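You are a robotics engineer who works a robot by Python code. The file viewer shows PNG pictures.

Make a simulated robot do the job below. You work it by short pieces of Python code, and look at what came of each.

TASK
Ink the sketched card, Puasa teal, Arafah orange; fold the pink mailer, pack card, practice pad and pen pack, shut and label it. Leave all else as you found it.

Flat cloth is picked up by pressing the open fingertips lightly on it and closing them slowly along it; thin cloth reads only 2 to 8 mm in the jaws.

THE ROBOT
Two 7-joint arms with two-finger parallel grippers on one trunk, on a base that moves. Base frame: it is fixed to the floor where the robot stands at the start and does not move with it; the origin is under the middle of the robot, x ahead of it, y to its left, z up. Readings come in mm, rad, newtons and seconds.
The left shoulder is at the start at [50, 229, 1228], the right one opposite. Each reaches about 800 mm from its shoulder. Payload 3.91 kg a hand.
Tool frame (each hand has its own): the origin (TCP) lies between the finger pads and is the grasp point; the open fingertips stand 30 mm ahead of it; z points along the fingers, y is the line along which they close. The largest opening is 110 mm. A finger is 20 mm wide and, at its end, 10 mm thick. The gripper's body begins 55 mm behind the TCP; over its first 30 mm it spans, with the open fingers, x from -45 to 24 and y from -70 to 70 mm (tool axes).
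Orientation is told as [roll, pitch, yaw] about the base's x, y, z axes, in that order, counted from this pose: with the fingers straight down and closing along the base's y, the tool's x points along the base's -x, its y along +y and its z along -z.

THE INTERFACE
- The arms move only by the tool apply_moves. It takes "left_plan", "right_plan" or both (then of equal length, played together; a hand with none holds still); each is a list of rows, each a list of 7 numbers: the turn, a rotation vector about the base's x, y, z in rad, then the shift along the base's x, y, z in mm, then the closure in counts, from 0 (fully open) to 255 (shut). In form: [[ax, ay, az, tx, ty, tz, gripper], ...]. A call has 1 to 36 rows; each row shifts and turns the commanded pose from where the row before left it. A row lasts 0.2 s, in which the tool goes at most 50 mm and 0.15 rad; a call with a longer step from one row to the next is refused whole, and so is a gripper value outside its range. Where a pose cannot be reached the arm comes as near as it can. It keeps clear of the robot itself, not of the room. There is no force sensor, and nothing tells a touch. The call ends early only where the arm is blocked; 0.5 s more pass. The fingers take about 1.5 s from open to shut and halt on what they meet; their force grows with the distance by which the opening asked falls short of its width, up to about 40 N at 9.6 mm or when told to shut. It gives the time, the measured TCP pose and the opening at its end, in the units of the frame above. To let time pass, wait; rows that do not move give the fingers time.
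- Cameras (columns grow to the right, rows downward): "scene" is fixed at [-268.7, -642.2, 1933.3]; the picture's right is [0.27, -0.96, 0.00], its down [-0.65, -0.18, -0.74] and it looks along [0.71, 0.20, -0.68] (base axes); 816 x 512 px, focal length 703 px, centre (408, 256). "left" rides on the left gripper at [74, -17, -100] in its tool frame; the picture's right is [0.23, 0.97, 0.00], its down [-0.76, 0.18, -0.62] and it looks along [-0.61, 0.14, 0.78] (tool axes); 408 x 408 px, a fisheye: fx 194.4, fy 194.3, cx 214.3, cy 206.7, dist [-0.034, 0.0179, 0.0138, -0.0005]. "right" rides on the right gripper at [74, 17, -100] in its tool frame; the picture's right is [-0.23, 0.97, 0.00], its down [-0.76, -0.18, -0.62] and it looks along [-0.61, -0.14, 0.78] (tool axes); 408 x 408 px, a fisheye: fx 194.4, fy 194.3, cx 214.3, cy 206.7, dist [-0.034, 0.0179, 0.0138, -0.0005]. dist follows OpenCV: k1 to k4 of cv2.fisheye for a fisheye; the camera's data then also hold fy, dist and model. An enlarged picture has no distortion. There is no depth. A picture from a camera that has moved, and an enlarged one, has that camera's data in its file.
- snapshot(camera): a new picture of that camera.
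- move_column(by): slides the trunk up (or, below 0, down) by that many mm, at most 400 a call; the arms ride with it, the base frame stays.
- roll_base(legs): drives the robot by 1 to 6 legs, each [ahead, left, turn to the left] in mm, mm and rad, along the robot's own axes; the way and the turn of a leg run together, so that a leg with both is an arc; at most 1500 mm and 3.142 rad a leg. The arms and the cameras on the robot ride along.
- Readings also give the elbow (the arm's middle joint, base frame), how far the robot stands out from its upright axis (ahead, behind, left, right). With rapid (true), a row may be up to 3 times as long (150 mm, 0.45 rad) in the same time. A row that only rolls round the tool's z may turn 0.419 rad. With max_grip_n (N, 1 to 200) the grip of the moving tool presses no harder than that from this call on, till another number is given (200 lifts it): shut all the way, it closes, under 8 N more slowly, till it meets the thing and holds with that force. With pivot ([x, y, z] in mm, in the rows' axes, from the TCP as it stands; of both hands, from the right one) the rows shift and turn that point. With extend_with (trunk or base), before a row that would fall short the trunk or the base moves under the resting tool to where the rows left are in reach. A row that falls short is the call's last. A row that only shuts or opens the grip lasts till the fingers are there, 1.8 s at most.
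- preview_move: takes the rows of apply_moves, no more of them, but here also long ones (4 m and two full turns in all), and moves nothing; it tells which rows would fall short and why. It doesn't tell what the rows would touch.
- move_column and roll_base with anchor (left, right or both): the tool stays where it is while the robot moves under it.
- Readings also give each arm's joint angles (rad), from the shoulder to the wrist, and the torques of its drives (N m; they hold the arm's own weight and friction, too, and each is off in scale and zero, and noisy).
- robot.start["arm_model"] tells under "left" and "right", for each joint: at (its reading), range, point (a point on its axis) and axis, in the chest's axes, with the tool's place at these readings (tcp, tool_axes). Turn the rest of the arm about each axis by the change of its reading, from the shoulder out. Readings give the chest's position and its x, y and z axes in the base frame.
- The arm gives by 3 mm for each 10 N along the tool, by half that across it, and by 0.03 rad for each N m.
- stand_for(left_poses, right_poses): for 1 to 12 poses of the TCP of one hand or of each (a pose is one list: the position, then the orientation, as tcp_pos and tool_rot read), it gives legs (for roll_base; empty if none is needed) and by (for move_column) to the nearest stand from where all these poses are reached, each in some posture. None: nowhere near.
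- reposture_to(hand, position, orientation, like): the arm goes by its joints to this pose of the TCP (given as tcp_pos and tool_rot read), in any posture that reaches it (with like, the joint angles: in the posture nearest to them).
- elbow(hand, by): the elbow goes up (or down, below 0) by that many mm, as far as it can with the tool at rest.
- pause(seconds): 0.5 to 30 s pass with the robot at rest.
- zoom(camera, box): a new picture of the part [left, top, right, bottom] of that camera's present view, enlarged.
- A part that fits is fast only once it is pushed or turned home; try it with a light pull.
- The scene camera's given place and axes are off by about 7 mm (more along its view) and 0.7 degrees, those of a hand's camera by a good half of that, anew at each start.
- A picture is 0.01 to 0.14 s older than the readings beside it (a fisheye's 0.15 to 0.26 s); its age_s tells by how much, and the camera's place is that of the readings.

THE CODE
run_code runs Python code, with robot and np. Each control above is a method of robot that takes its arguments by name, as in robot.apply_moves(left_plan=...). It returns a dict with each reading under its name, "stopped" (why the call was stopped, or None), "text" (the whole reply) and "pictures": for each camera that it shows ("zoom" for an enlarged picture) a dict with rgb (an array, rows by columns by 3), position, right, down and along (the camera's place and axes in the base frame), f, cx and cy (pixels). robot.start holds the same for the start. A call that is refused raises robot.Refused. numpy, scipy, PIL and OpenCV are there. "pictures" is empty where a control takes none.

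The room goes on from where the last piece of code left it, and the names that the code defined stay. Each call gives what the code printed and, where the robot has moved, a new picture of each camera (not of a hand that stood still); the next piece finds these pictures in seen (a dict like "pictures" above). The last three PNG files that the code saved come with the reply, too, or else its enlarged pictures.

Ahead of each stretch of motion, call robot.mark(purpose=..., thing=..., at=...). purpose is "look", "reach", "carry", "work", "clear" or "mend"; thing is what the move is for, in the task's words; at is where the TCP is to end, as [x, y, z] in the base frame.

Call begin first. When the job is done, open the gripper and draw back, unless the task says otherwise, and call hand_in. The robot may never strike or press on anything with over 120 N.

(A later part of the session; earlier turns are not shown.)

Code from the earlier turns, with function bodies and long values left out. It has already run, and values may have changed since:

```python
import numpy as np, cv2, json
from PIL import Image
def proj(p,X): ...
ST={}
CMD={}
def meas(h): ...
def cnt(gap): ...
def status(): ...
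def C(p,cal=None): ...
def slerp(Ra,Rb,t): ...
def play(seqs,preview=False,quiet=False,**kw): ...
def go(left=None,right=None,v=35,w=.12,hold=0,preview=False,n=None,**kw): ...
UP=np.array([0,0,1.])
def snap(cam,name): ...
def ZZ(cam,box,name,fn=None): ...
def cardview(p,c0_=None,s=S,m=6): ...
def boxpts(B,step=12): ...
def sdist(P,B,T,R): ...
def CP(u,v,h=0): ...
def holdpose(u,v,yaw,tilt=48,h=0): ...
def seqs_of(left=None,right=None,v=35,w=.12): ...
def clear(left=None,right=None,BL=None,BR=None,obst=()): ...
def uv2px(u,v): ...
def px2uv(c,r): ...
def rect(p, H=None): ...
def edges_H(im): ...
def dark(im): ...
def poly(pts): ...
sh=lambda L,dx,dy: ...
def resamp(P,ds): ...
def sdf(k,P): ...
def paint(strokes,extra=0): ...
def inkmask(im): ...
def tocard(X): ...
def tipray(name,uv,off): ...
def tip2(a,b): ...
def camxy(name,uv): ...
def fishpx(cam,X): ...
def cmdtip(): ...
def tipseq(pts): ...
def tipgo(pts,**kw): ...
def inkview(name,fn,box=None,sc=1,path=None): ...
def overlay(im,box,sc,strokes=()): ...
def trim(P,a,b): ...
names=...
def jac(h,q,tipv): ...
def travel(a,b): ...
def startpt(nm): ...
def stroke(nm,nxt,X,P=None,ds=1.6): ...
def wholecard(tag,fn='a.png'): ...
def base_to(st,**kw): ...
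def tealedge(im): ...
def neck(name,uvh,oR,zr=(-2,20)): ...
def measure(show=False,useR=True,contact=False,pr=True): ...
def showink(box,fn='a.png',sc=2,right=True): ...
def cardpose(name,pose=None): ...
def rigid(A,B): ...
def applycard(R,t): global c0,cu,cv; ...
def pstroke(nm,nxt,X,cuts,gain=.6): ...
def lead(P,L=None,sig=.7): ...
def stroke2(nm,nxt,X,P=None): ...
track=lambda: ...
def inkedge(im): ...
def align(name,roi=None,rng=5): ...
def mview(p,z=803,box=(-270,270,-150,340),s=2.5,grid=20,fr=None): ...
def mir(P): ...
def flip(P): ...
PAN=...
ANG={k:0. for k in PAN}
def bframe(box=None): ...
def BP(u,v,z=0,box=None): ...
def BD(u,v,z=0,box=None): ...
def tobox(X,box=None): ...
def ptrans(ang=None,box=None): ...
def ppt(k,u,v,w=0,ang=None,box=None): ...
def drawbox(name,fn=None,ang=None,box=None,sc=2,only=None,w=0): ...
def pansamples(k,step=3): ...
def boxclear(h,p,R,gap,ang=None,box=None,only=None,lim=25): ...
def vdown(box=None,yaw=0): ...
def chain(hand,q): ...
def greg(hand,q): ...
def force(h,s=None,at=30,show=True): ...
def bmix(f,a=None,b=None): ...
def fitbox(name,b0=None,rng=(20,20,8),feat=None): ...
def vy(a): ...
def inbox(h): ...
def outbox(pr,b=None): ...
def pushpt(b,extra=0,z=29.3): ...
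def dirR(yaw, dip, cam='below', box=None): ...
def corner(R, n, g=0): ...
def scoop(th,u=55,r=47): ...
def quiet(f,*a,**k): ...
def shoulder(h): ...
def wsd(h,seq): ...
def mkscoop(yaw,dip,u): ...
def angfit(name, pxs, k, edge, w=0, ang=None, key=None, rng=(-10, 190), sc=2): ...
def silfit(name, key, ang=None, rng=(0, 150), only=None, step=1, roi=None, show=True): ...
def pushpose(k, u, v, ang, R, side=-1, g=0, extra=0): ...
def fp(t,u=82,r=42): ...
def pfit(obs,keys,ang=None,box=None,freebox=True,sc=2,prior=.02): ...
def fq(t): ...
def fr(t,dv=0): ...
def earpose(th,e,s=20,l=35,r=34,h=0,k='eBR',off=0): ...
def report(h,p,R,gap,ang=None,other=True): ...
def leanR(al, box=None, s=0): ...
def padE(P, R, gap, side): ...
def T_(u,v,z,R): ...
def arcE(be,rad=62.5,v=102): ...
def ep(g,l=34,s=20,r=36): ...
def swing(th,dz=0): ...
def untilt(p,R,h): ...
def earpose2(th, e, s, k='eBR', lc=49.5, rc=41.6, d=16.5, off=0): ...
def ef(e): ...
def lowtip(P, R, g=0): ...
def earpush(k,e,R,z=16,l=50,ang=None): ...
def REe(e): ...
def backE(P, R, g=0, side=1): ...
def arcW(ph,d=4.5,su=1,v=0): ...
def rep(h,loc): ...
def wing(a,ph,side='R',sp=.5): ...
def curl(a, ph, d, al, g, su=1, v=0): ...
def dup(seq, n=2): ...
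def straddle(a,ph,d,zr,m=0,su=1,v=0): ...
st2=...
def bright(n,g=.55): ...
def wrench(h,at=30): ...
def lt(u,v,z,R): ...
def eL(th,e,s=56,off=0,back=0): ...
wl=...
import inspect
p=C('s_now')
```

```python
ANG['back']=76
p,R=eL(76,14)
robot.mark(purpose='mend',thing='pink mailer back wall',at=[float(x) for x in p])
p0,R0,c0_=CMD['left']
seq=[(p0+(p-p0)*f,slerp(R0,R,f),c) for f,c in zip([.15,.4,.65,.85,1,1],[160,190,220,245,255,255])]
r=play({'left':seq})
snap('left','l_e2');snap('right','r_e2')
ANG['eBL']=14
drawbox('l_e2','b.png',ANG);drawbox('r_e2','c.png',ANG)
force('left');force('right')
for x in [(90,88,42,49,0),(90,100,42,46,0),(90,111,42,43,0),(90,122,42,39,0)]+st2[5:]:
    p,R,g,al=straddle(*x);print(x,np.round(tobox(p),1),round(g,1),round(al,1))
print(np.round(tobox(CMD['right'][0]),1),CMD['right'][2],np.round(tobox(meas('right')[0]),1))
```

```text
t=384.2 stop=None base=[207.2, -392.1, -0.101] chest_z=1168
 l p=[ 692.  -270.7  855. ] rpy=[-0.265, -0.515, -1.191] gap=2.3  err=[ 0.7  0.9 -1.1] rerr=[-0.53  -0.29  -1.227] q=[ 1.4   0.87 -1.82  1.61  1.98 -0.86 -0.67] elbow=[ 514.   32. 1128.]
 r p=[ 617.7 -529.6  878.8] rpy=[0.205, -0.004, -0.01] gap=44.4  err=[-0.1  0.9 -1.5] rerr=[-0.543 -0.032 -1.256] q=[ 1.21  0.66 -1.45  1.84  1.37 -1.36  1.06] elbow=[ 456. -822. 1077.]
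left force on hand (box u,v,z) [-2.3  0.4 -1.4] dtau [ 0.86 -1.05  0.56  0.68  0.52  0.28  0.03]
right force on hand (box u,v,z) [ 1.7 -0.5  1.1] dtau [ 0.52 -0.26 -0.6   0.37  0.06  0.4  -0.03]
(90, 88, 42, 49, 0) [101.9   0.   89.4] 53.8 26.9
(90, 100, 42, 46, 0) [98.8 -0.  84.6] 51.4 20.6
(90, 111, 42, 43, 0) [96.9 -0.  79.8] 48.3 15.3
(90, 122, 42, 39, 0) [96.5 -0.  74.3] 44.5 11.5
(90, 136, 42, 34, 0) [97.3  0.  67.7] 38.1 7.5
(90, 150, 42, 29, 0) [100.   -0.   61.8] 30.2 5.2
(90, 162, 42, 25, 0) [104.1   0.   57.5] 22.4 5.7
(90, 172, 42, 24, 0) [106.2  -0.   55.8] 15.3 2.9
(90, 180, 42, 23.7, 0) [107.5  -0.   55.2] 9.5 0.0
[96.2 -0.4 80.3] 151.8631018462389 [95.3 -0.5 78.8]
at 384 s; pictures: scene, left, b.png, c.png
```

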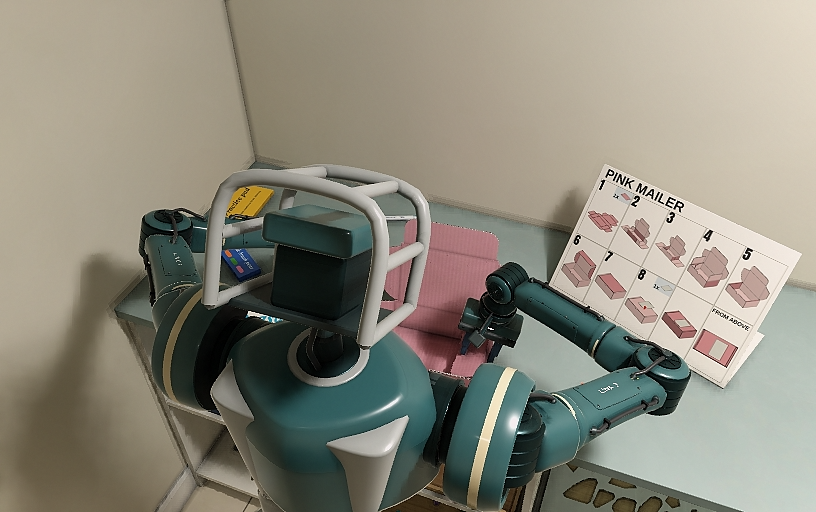

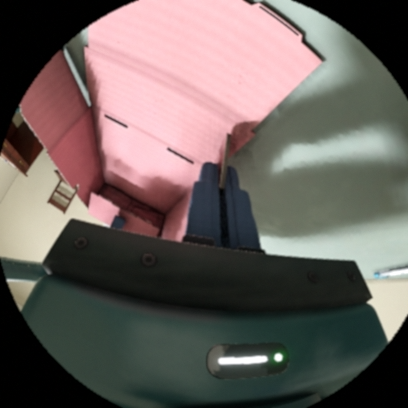

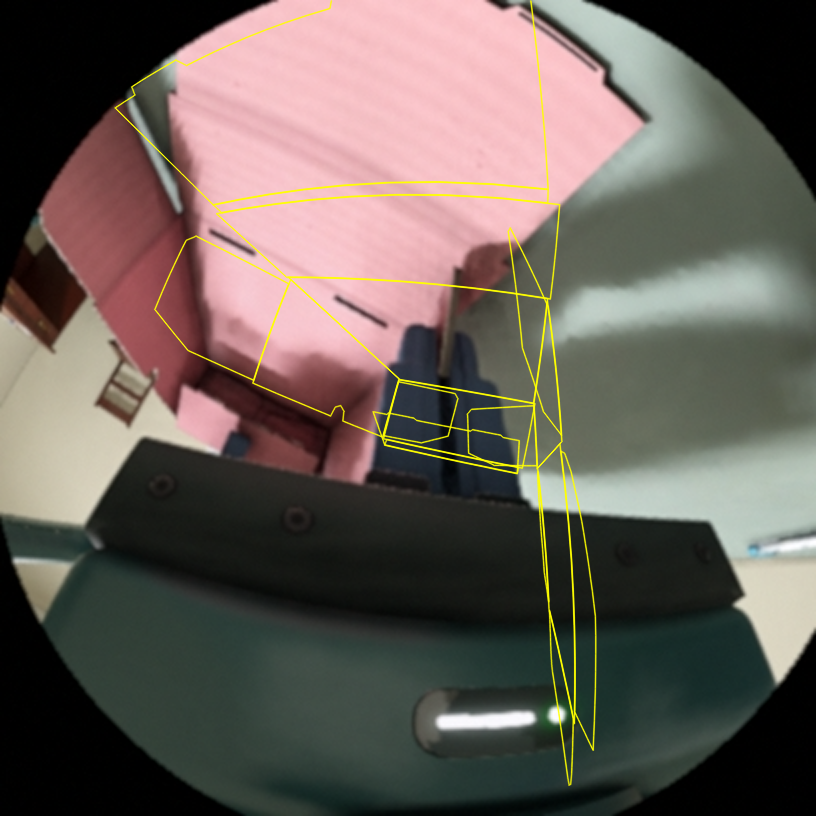

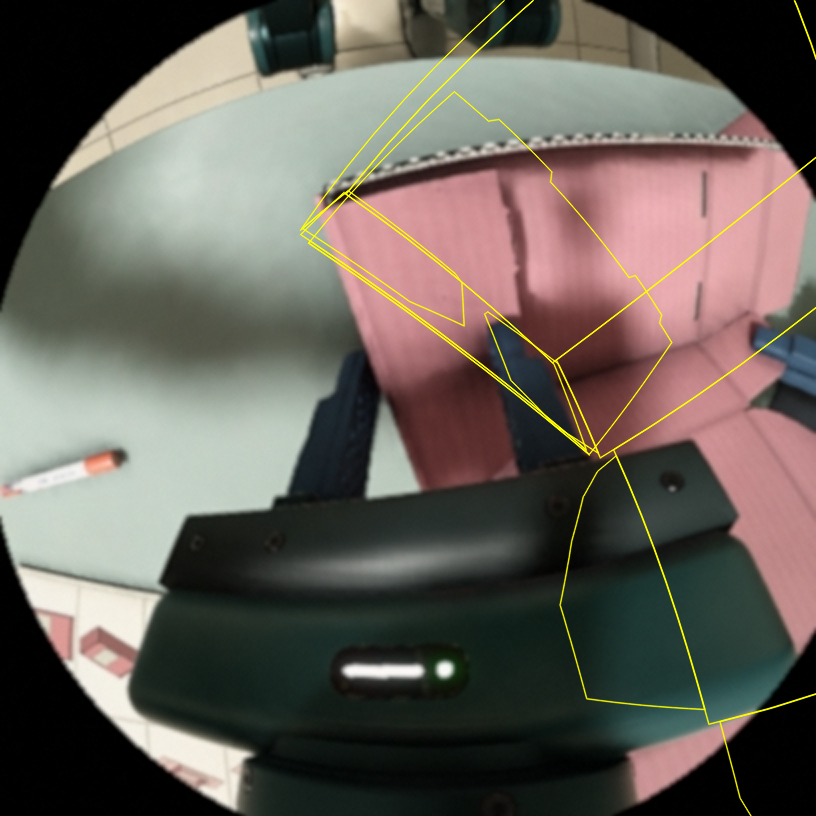

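```python
used={}
for k,f in list(globals().items()):
    if inspect.isfunction(f):
        def names(c):
            s=set(c.co_names)
            for x in c.co_consts:
                if inspect.iscode(x): s|=names(x)
            return s
        for n in names(f.__code__):
            if n in globals() and not callable(globals()[n]) and not inspect.ismodule(globals()[n]): used.setdefault(n,[]).append(k)
print({k:v[:4] for k,v in used.items()})
```

```text
{'robot': ['Z', 'play', 'column', '_snap'], 'outer': ['tri'], 'full': ['ortho', 'sdist', 'drawbox', 'pansamples'], 'R0': ['rpy2R', 'R2rpy'], 'T': ['R2rpy', 'fk', 'status', 'C'], 'AM': ['fk', 'chain', 'force', 'wrench'], 'ST': ['upd', 'meas', 'status', 'leg_to'], 'CMD': ['sync', 'status', 'dense', 'torows'], 'PICS': ['tile', 'C', 'bundle', 'tool_of'], 'CAL': ['C', 'bundle'], 'OBS': ['ob', 'bundle'], 'ZT': ['bundle'], 'x': ['bundle', 'minimize', 'fitbox'], 'EXTRA': ['bundle'], 'PT': ['bundle'], 'LOG': ['play'], 'MOUNT': ['CT', 'fuse'], 'FO': ['fres'], 'PENZ': ['handover'], 'cu': ['cardview', 'CP', 'holdpose', 'rect'], 'c0': ['cardview', 'CP', 'rect', 'tocard'], 'cv': ['cardview', 'CP', 'holdpose', 'rect'], 'UP': ['CP', 'holdpose', 'measure', 'applycard'], 'DN': ['holdpose', 'vdown', 'vy'], 'BR_': ['clear'], 'BL_': ['clear'], 'DISP': ['clear', 'report'], 'M_': ['uv2px', 'px2uv'], 'S': ['uv2px', 'px2uv', 'paint', 'align'], 'HH': ['rect', 'poly', 'paint', 'wholecard'], 'GV': ['rect', 'align'], 'WW': ['rect', 'poly', 'paint', 'wholecard'], 'GU': ['rect', 'align'], 'c': ['splev'], 'SDF': ['sdf'], 'TPL4': ['align'], 'AXC': ['neck'], 'TIPL': ['cmdtip', 'tipseq'], 'RW': ['cmdtip', 'measure', 'tipseq'], 'OFF': ['cmdtip', 'tipseq', 'pstroke'], 'TIPXY': ['measure'], 'MEAS': ['measure'], 'LB': ['measure'], 'TIPT': ['measure'], 'NM':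 ['measure', 'showink'], 'LET': ['overlay', 'wholecard'], 'lb': ['minimize'], 'ub': ['minimize'], 'DEPTH': ['stroke', 'pstroke', 'stroke2'], 'FIN': ['stroke', 'startpt', 'pstroke', 'stroke2'], 'USER': ['stroke', 'pstroke', 'stroke2'], 'LEAD': ['lead'], 'HOV': ['travel'], 'mu': ['mview'], 'mv': ['mview'], 'm0': ['mview'], 'BOX': ['bframe', 'bmix', 'fitbox', 'pfit'], 'ANG': ['ptrans', 'pfit'], 'PAN': ['ptrans', 'drawbox', 'pansamples', 'boxclear'], 'c_': ['drawbox', 'pansamples', 'fitbox', 'angfit'], 'PS': ['boxclear'], 'Y': ['res'], 'Tq': ['res'], 'sg': ['res'], 'GM': ['force', 'wrench'], 'BOX1': ['bmix'], 'YA': ['pushpt'], 'cq': ['scoop'], 'RS': ['fp'], 'OPEN': ['report'], 'SHEET': ['report']}
at 384 s; pictures: none, as the robot has not moved
```

```python
R0=np.diag([-1.,1.,-1.])
status()
snap('left','l_e2');snap('right','r_e2')
drawbox('l_e2','b.png',ANG);drawbox('r_e2','c.png',ANG)
```

```text
t=384.2 stop=None base=[207.2, -392.1, -0.101] chest_z=1168
 l p=[ 692.  -270.7  855. ] rpy=[-0.265, -0.515, -1.191] gap=2.3  err=[ 0.7  0.9 -1.1] rerr=[ 0.004 -0.006  0.003] q=[ 1.4   0.87 -1.82  1.61  1.98 -0.86 -0.67] elbow=[ 514.   32. 1128.]
 r p=[ 617.7 -529.6  878.8] rpy=[0.205, -0.004, -0.01] gap=44.4  err=[-0.1  0.9 -1.5] rerr=[ 0.004 -0.004  0.   ] q=[ 1.21  0.66 -1.45  1.84  1.37 -1.36  1.06] elbow=[ 456. -822. 1077.]
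at 384 s; pictures: b.png, c.png
```

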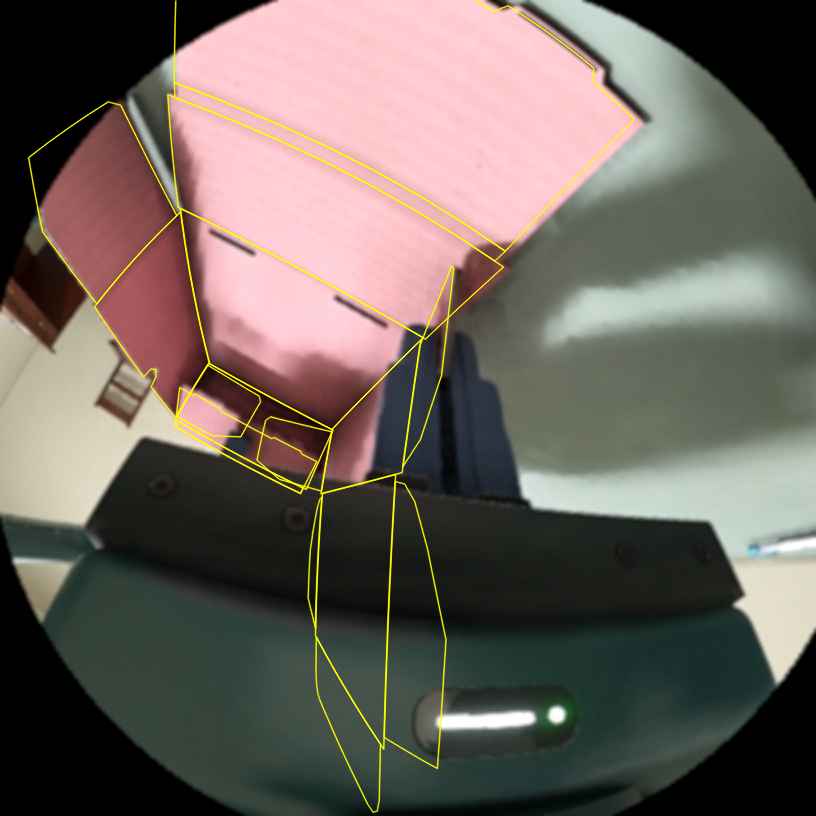

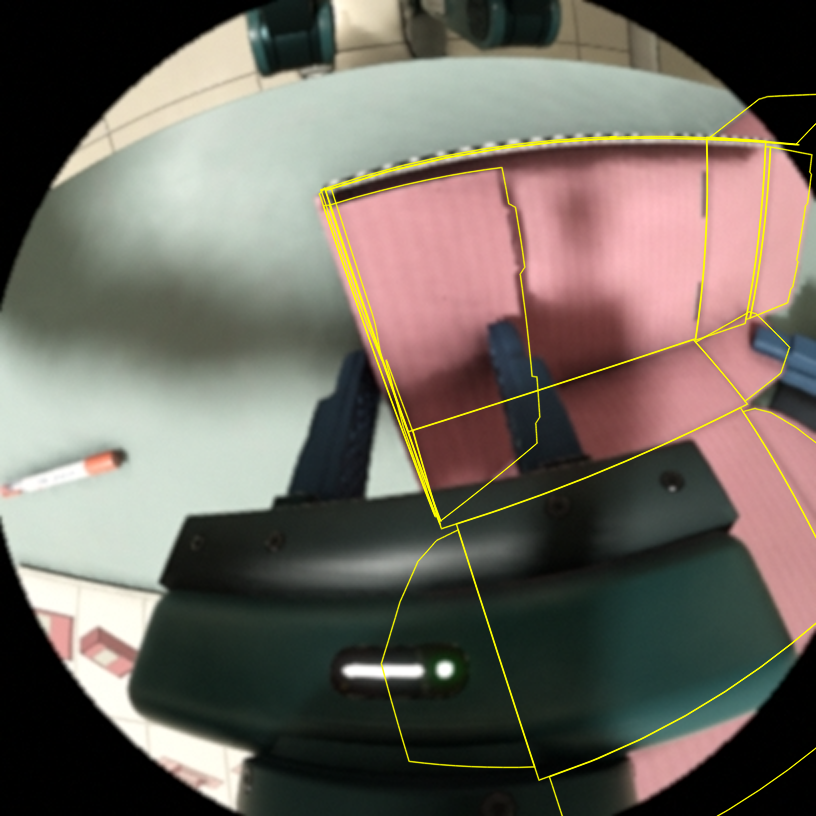

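```python
keys=[(*eL(th,14),255.) for th in (77.5,80,83,86,88,89)]
print(report('right',*meas('right'),44,{'back':89}))
print(report('left',*keys[-1][:2],2,{'back':89}))
robot.mark(purpose='mend',thing='pink mailer back wall',at=[float(x) for x in keys[-1][0]])
r=play({'left':keys})
ANG['back']=89
snap('left','l_e3');snap('right','r_e3')
drawbox('l_e3','b.png',ANG);drawbox('r_e3','c.png',ANG)
ZZ('scene',[330,170,600,400],'s_z');drawbox('s_z','a.png',ANG,sc=1)
force('left');force('right')
```

```text
{'z': 43, 'sheet': 264, 'pen': 164, 'disp': 354, 'oth': 198, 'ws': 401, 'box': {'eFR': 1.4, 'eBR': 1.3, 'oR': 0.3, 'sR': 5.4, 'iR': -2.5}}
{'z': 24, 'sheet': 401, 'pen': 433, 'disp': 52, 'oth': 197, 'ws': 409, 'box': {'eBL': -0.5}}
t=385.8 stop=None base=[207.2, -392.1, -0.101] chest_z=1168
 l p=[ 678.3 -270.7  853. ] rpy=[-0.021, -0.584, -1.321] gap=1.8  err=[-0.7  0.8 -1.5] rerr=[0.005 0.002 0.002] q=[ 1.42  0.96 -1.88  1.81  1.69 -0.65 -0.52] elbow=[ 495.   55. 1132.]
 r p=[ 617.6 -531.8  879.2] rpy=[0.202, -0.001, -0.01] gap=44.6  err=[-0.2 -1.3 -1.1] rerr=[ 0.001 -0.001  0.   ] q=[ 1.21  0.66 -1.46  1.84  1.37 -1.36  1.06] elbow=[ 457. -822. 1081.]
left force on hand (box u,v,z) [-2.1 -0.2 -1.7] dtau [ 1.25 -1.62  1.08  0.25  0.32  0.38 -0.17]
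right force on hand (box u,v,z) [ 1.1 -0.1  0.5] dtau [ 0.9  -0.74 -0.61  0.22  0.08  0.2   0.02]
at 386 s; pictures: scene, left, b.png, c.png, a.png
```

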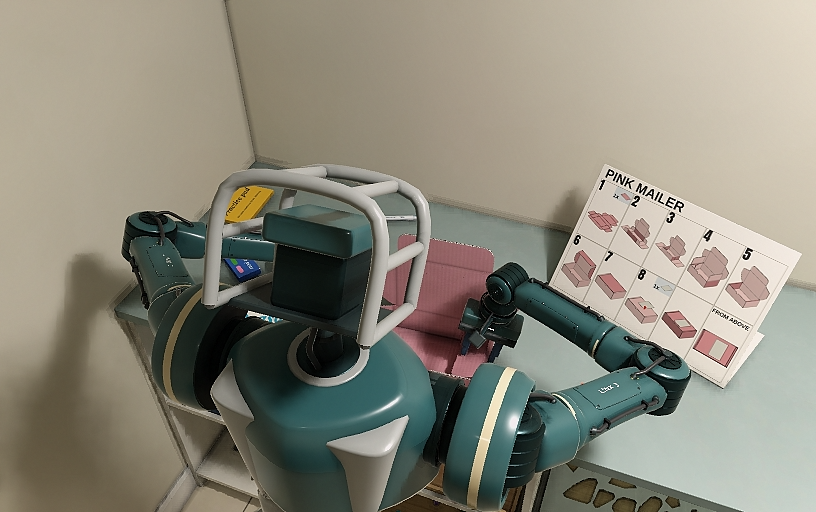

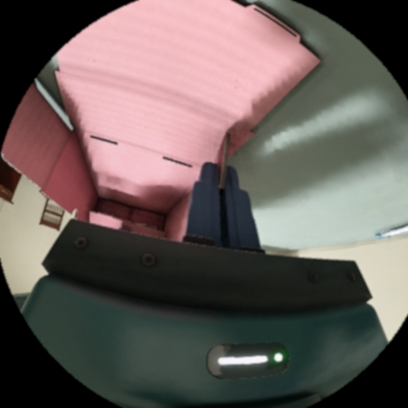

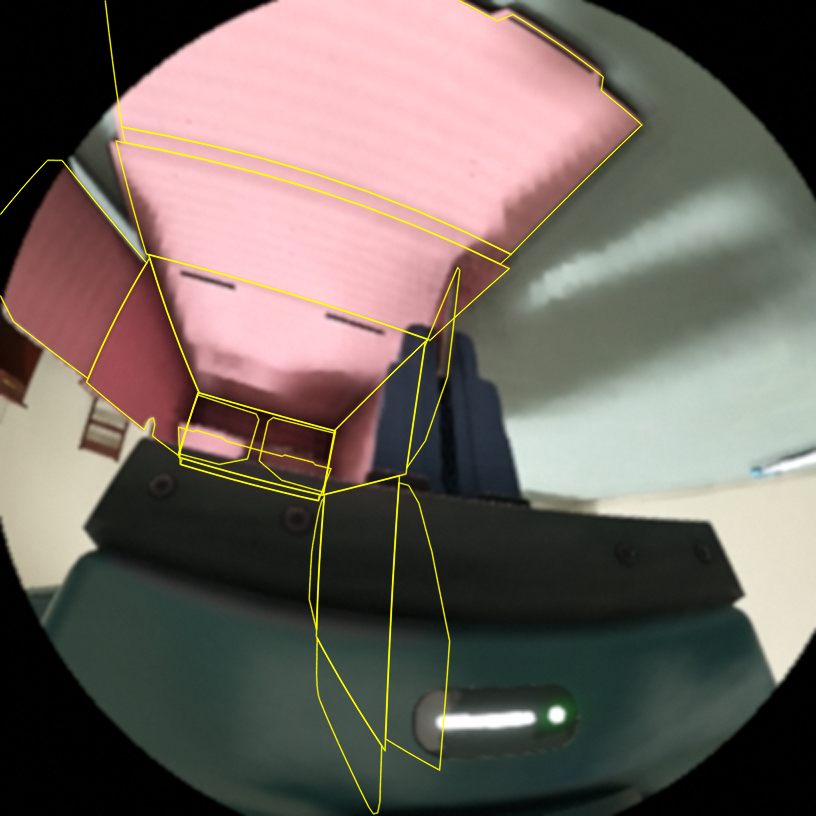

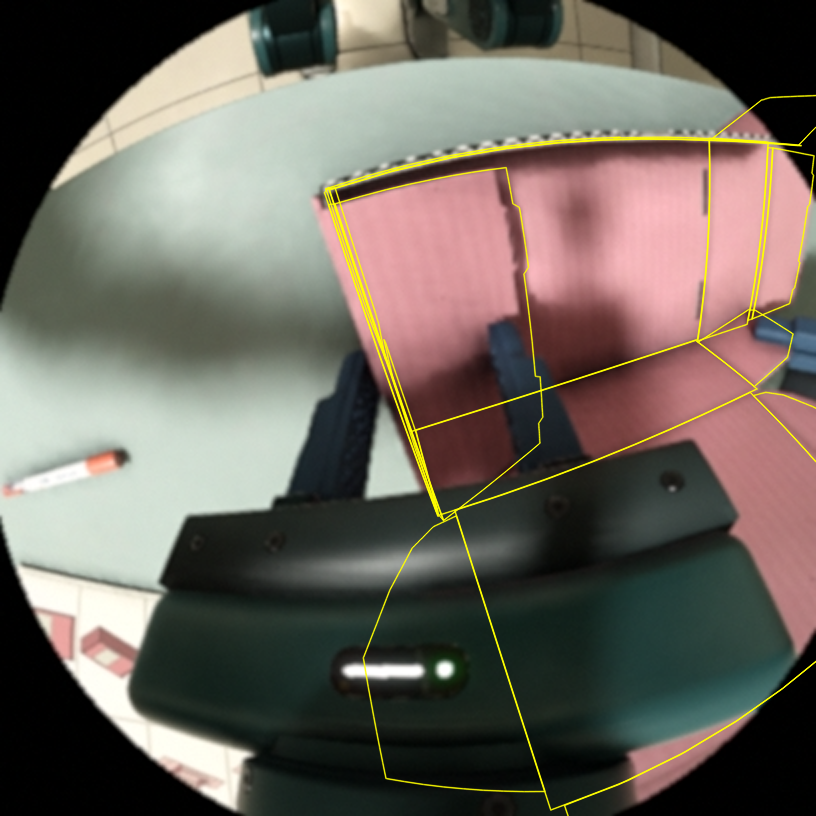

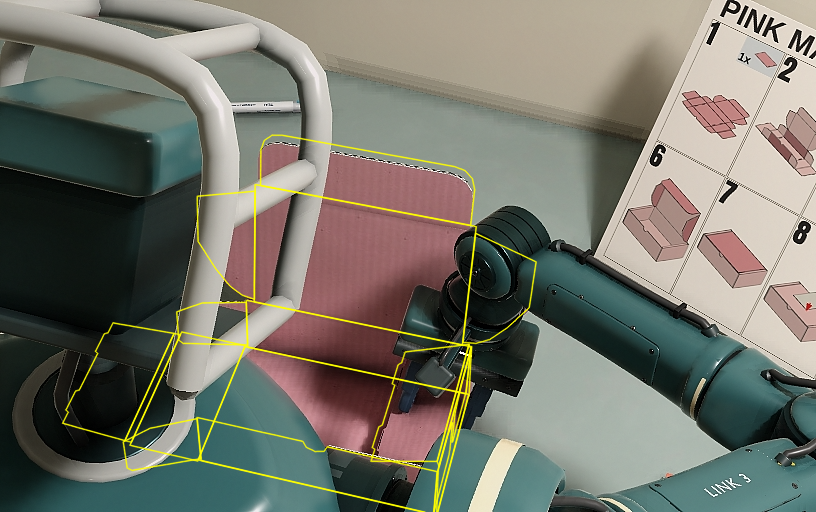

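```python
def skeys(L,su=1,dz=0):
    out=[]
    for x in L:
        p_,R_,g_,al_=straddle(*x,su=su);out.append((p_+UP*dz,R_,cnt(g_)))
    return out
ks=skeys([(90,122,42,39,0),(90,129,42,36.5,0),(90,136,42,34,0),(90,143,42,31.5,0)])
robot.mark(purpose='work',thing='pink mailer right side wall',at=[float(x) for x in ks[-1][0]])
r=play({'right':ks})
force('left');force('right')
ANG.update(wing(90,143))
snap('left','l_e4');snap('right','r_e4')
drawbox('l_e4','b.png',ANG);drawbox('r_e4','c.png',ANG)
ZZ('left',[70,180,190,270],'l_z','a.png')
```

```text
t=387.1 stop=None base=[207.2, -392.1, -0.101] chest_z=1168
 l p=[ 678.2 -270.8  853. ] rpy=[-0.021, -0.584, -1.322] gap=1.8  err=[-0.8  0.7 -1.5] rerr=[0.005 0.002 0.001] q=[ 1.42  0.96 -1.88  1.81  1.69 -0.65 -0.52] elbow=[ 493.   54. 1133.]
 r p=[ 618.6 -533.5  864. ] rpy=[0.098, -0.001, -0.006] gap=32.1  err=[ 0.5 -0.8 -0.6] rerr=[-0.008 -0.001  0.003] q=[ 1.22  0.61 -1.5   1.81  1.3  -1.42  1.1 ] elbow=[ 465. -809. 1077.]
left force on hand (box u,v,z) [-1.5 -0.1 -2.6] dtau [ 1.65 -1.02  1.08  0.59  0.2   0.43 -0.04]
right force on hand (box u,v,z) [ 5.4 -0.4  2.2] dtau [-0.38 -1.14 -0.02  0.38  0.66  1.24 -0.05]
at 387 s; pictures: scene, right, b.png, c.png, a.png
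```

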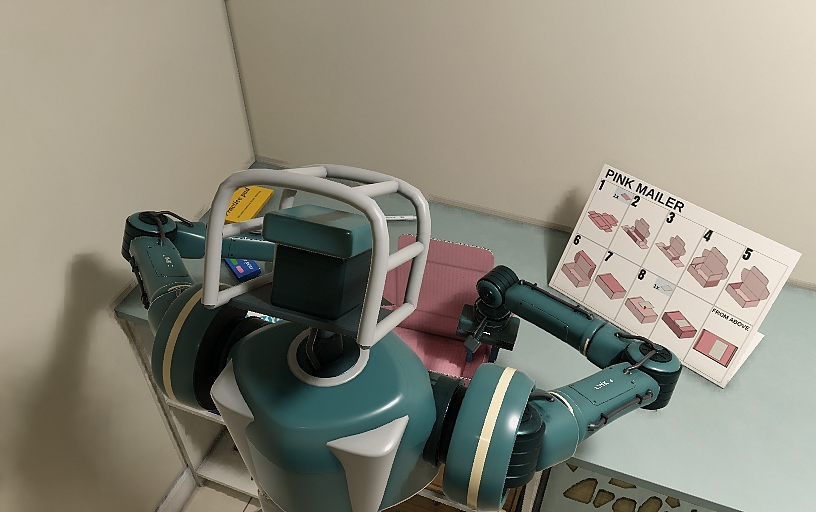

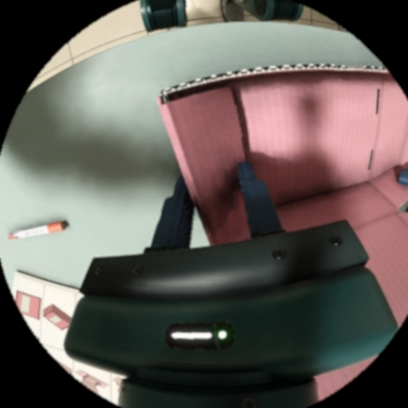

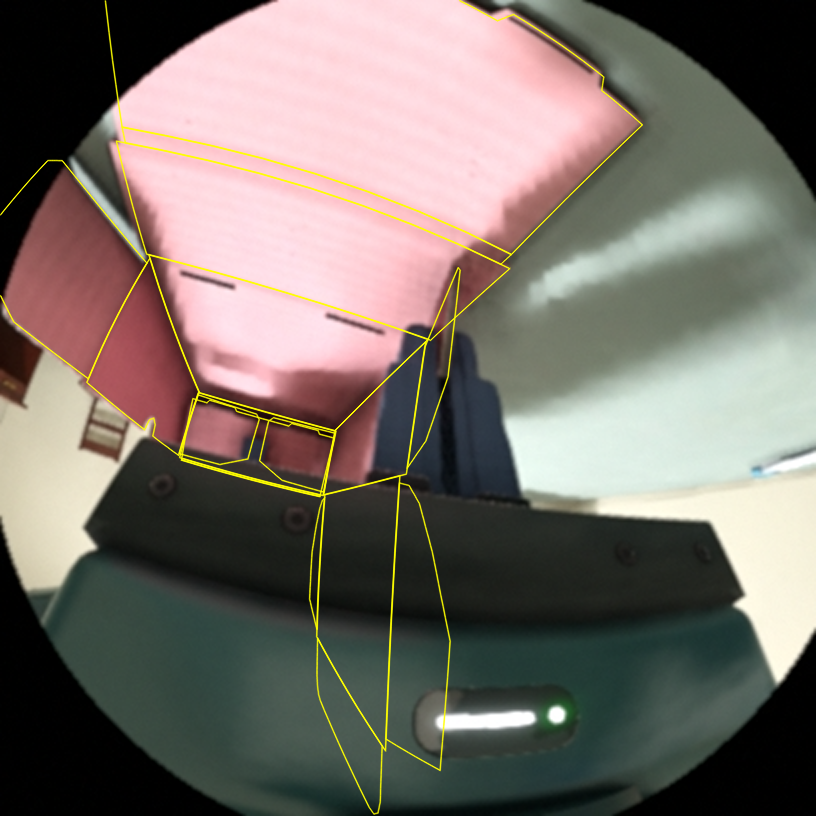

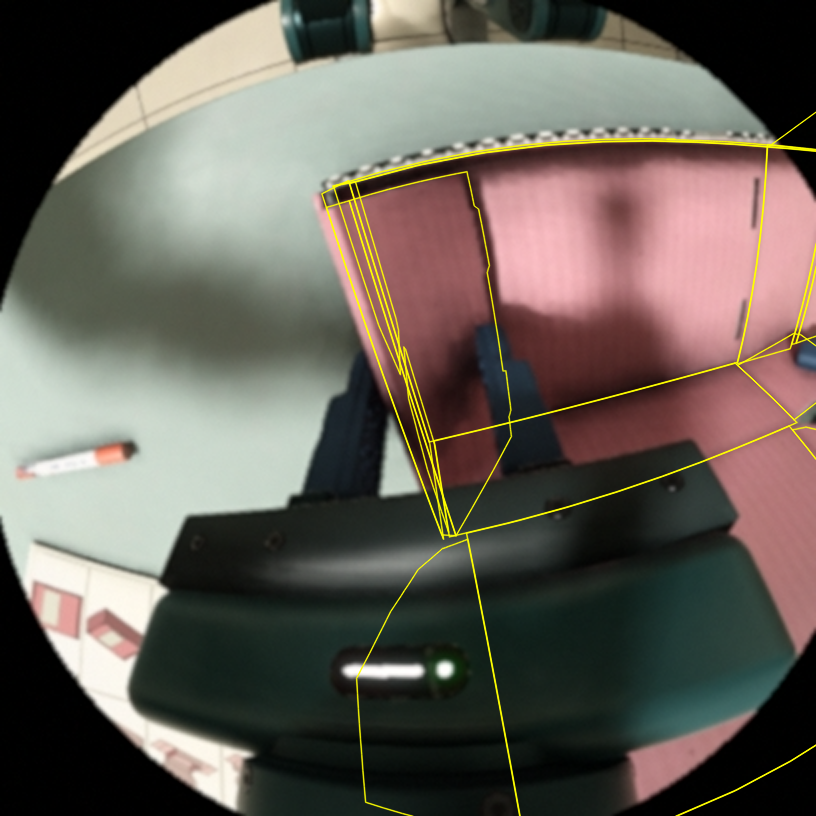

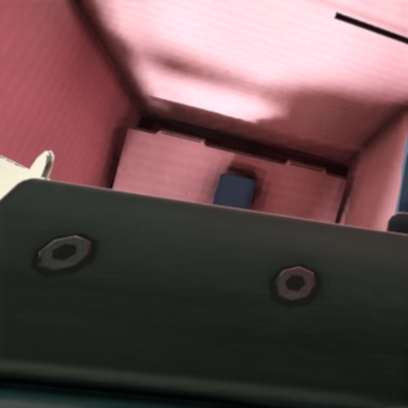

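```python
ks=skeys([(90,150,42,29,0),(90,157,42,26.5,0),(90,163,42,25,0),(90,169,42,24,0),(90,175,42,24,0),(90,180,42,23.7,0)])
ks=[(p_+BD(1,0,0)*1.0,R_,c) for p_,R_,c in ks]
ks.append((ks[-1][0],ks[-1][1],cnt(6)))
robot.mark(purpose='work',thing='pink mailer right side wall',at=[float(x) for x in ks[-1][0]])
r=play({'right':ks})
print(r['text'][:600])
force('left');force('right');wrench('right')
ANG.update(wing(90,180))
snap('left','l_e5');snap('right','r_e5')
drawbox('r_e5','c.png',ANG)
ZZ('left',[85,180,175,250],'l_z','a.png')
ZZ('right',[140,60,260,200],'r_z','b.png')
```

```text
t=389.0 stop=None base=[207.2, -392.1, -0.101] chest_z=1168
 l p=[ 678.8 -271.3  853.7] rpy=[-0.021, -0.583, -1.325] gap=1.8  err=[-0.2  0.2 -0.8] rerr=[ 0.006  0.002 -0.002] q=[ 1.42  0.95 -1.88  1.81  1.69 -0.65 -0.53] elbow=[ 493.   54. 1133.]
 r p=[ 618.  -541.4  854.5] rpy=[0.005, -0.003, -0.006] gap=11.2  err=[-0.1  1.4 -0.7] rerr=[ 0.005 -0.003  0.003] q=[ 1.23  0.59 -1.54  1.8   1.26 -1.48  1.13] elbow=[ 467. -799. 1077.]
clock: 389.0
left_tcp_pos: [678.8, -271.3, 853.7]
left_tool_rot: [-0.021, -0.583, -1.325]
left_finger_gap: 1.8
left_joint angles: [1.415, 0.953, -1.876, 1.808, 1.691, -0.646, -0.527]
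left_joint torques: [12.8, 1.52, 7.15, 0.71, 0.43, 0.62, -0.09]
left_elbow: [493.0, 54.0, 1132.8]
right_tcp_pos: [618.0, -541.4, 854.5]
right_tool_rot: [0.005, -0.003, -0.006]
right_finger_gap: 11.2
right_joint angles: [1.23, 0.586, -1.541, 1.796, 1.257, -1.477, 1.127]
right_joint torques: [9.58, 0.3, 6.37, 1.65, -0.03, -0.29, 0.08]
right_elbow: [467.0, -799.4, 1077.2]
right joints allow a turn about the tool's z 
left force on hand (box u,v,z) [ 0.7 -0.7 -3. ] dtau [ 1.31  0.75  1.05 -0.36  0.16  0.4  -0.09]
right force on hand (box u,v,z) [-1.   1.1  1.1] dtau [ 0.52  0.02 -1.59  0.32  0.05 -0.3   0.04]
right F [0.1 2.2 1.1] M [-0.34  0.36  0.04]
at 391 s; pictures: scene, right, c.png, a.png, b.png
```

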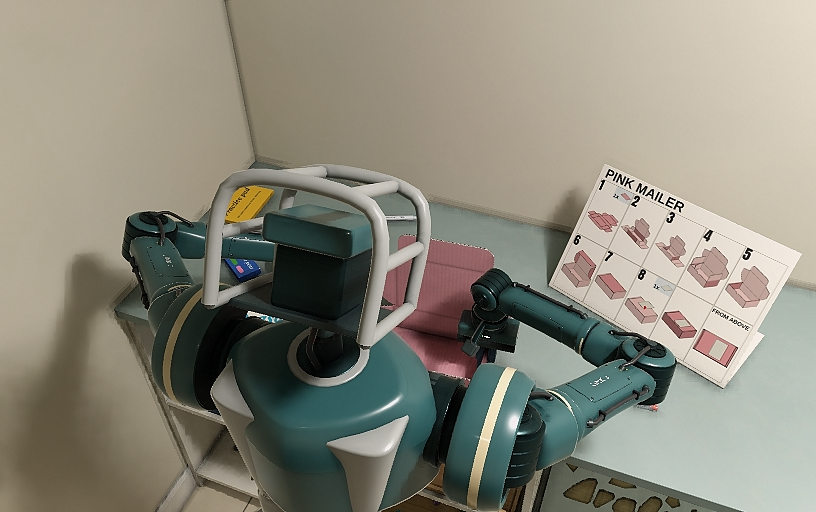

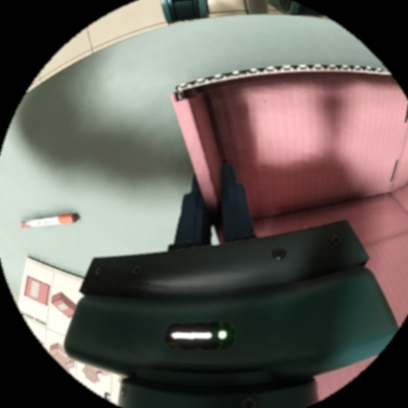

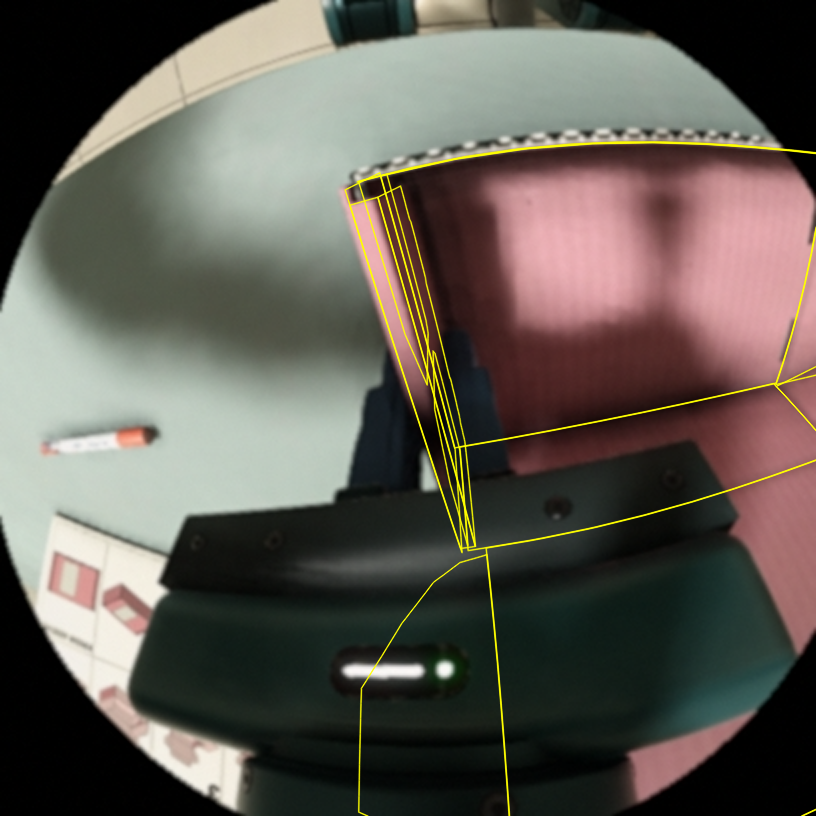

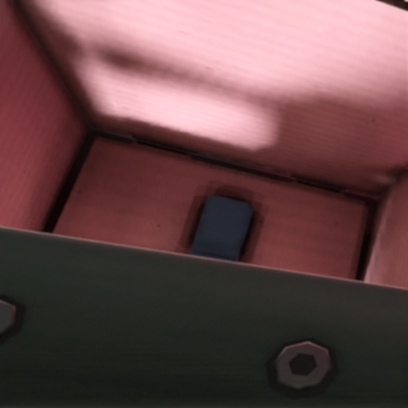

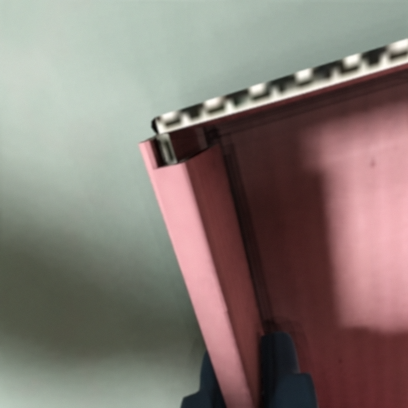

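```python
print(r['text'][560:])
ZZ('left',[95,190,165,235],'l_z2')
im=C('l_z2')['rgb'];Image.fromarray(cv2.resize(np.uint8(np.clip((im/255.)**.55*255,0,255)),None,fx=2,fy=2,interpolation=cv2.INTER_CUBIC)).save('a.png')
ZZ('right',[165,80,250,180],'r_z2')
im=drawbox('r_z2',None,ANG,sc=2,only=['iR','base']);
im0=cv2.resize(C('r_z2')['rgb'],None,fx=2,fy=2,interpolation=cv2.INTER_CUBIC)
Image.fromarray(np.uint8(np.clip((np.hstack([im0,im])/255.)**.5*255,0,255))).save('b.png')
```

```text
joints allow a turn about the tool's z of: [1.92, -4.189]
trunk travel left (down, up): [-388.0, 115.0]
robot x, y, heading: [207.2, -392.1, -0.101]
stands out: [508.0, 295.0, 539.0, 442.0]
chest position: [206.1, -390.3, 1167.6]
chest axes: [[0.9949, -0.1004, 0.0002], [0.1004, 0.9949, -0.0001], [-0.0002, 0.0001, 1.0]]
at 391 s; pictures: a.png, b.png
```

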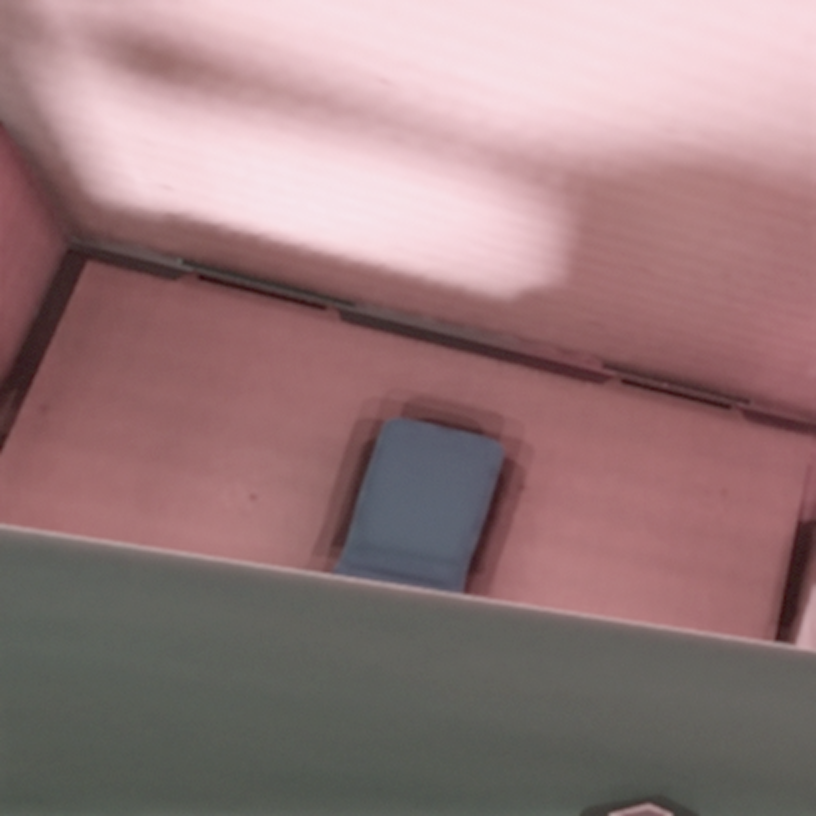

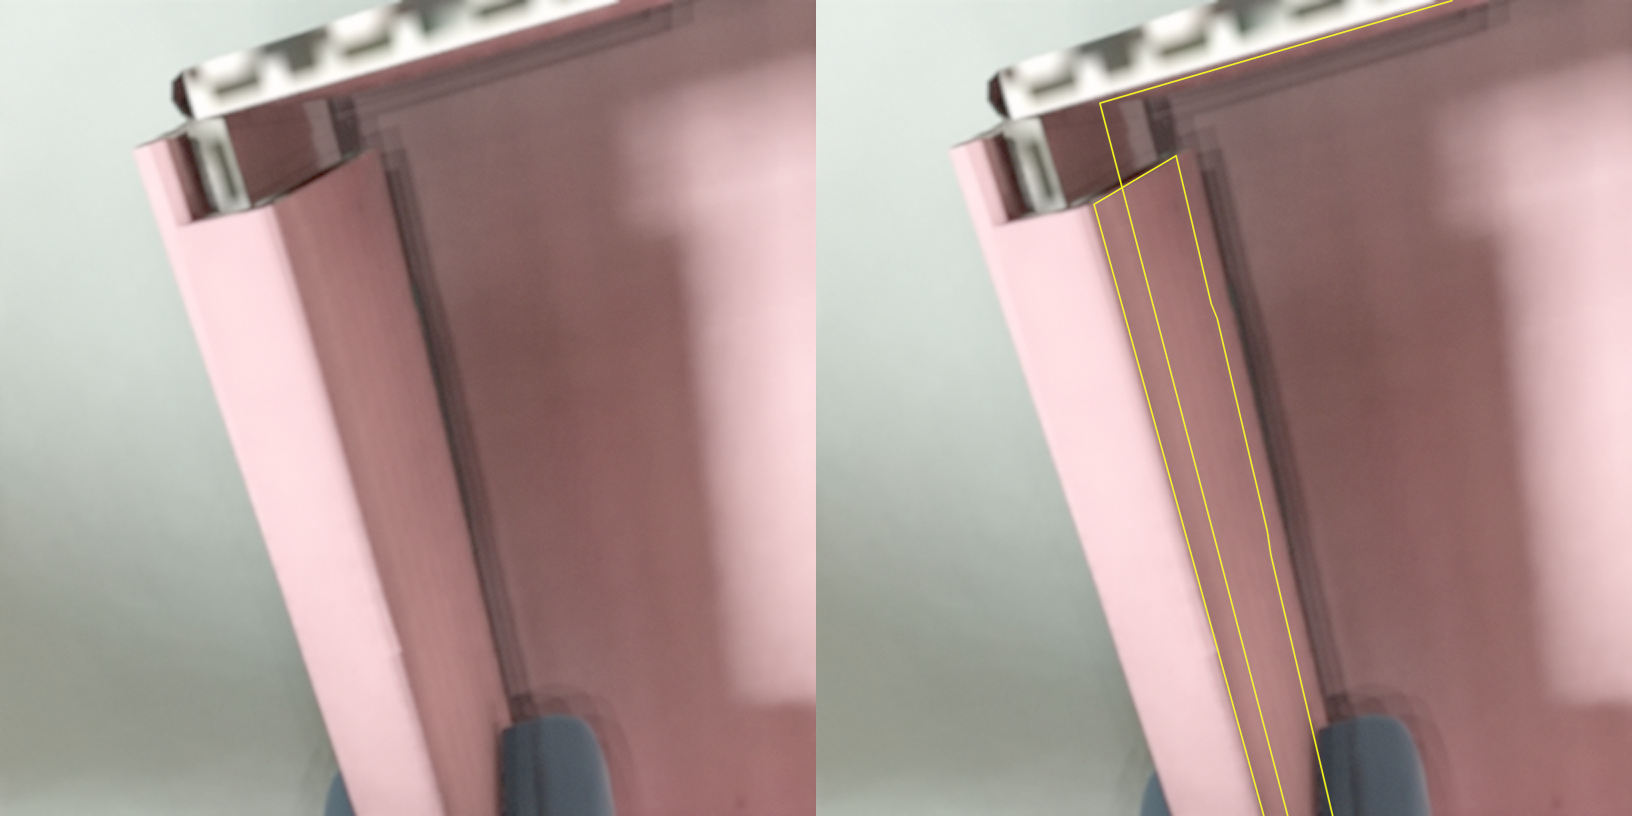

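```python
p_,R_,c=CMD['right']
ks=[(p_-UP*d,R_,c) for d in (2,5,8,11,13)]
robot.mark(purpose='work',thing='pink mailer right side wall tabs',at=[float(x) for x in ks[-1][0]])
r=play({'right':ks})
print([k for k in r if k not in ST or 'click' in k], 'click' in r['text'].lower(), r['text'][-200:])
force('left');force('right');wrench('right')
ZZ('left',[95,190,165,235],'l_z3')
im=C('l_z3')['rgb'];Image.fromarray(cv2.resize(np.uint8(np.clip((im/255.)**.55*255,0,255)),None,fx=2,fy=2,interpolation=cv2.INTER_CUBIC)).save('a.png')
ZZ('right',[165,80,250,180],'r_z3')
im=drawbox('r_z3',None,ANG,sc=2,only=['iR','base']);
im0=cv2.resize(C('r_z3')['rgb'],None,fx=2,fy=2,interpolation=cv2.INTER_CUBIC)
Image.fromarray(np.uint8(np.clip((np.hstack([im0,im])/255.)**.5*255,0,255))).save('b.png')
```

```text
t=391.9 stop=None base=[207.2, -392.1, -0.101] chest_z=1167
 l p=[ 678.5 -270.8  853.6] rpy=[-0.019, -0.583, -1.325] gap=1.8  err=[-0.5  0.7 -0.9] rerr=[ 0.006  0.    -0.   ] q=[ 1.41  0.95 -1.88  1.81  1.69 -0.64 -0.53] elbow=[ 493.   54. 1133.]
 r p=[ 617.6 -542.5  847.6] rpy=[-0.002, -0.009, -0.006] gap=9.1  err=[-0.5  0.3  5.4] rerr=[-0.002 -0.009  0.003] q=[ 1.22  0.58 -1.55  1.78  1.24 -1.47  1.12] elbow=[ 470. -802. 1073.]
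['text', 'pictures'] False heading: [207.2, -392.1, -0.101]
stands out: [508.0, 295.0, 539.0, 440.0]
chest position: [205.0, -390.4, 1167.0]
chest axes: [[0.9949, -0.1005, 0.0011], [0.1005, 0.9949, 0.0], [-0.0011, 0.0001, 1.0]]
left force on hand (box u,v,z) [ 1.1  0.1 -3. ] dtau [ 1.52  0.32  0.76 -0.19  0.11  0.16 -0.05]
right force on hand (box u,v,z) [ 4.2 -2.7 16.6] dtau [-3.53 -1.21 -4.87 -0.99 -0.09  1.16  0.01]
right F [ 4.3 -1.7 16.5] M [-0.26  0.06 -0.  ]
at 392 s; pictures: scene, right, a.png, b.png
```

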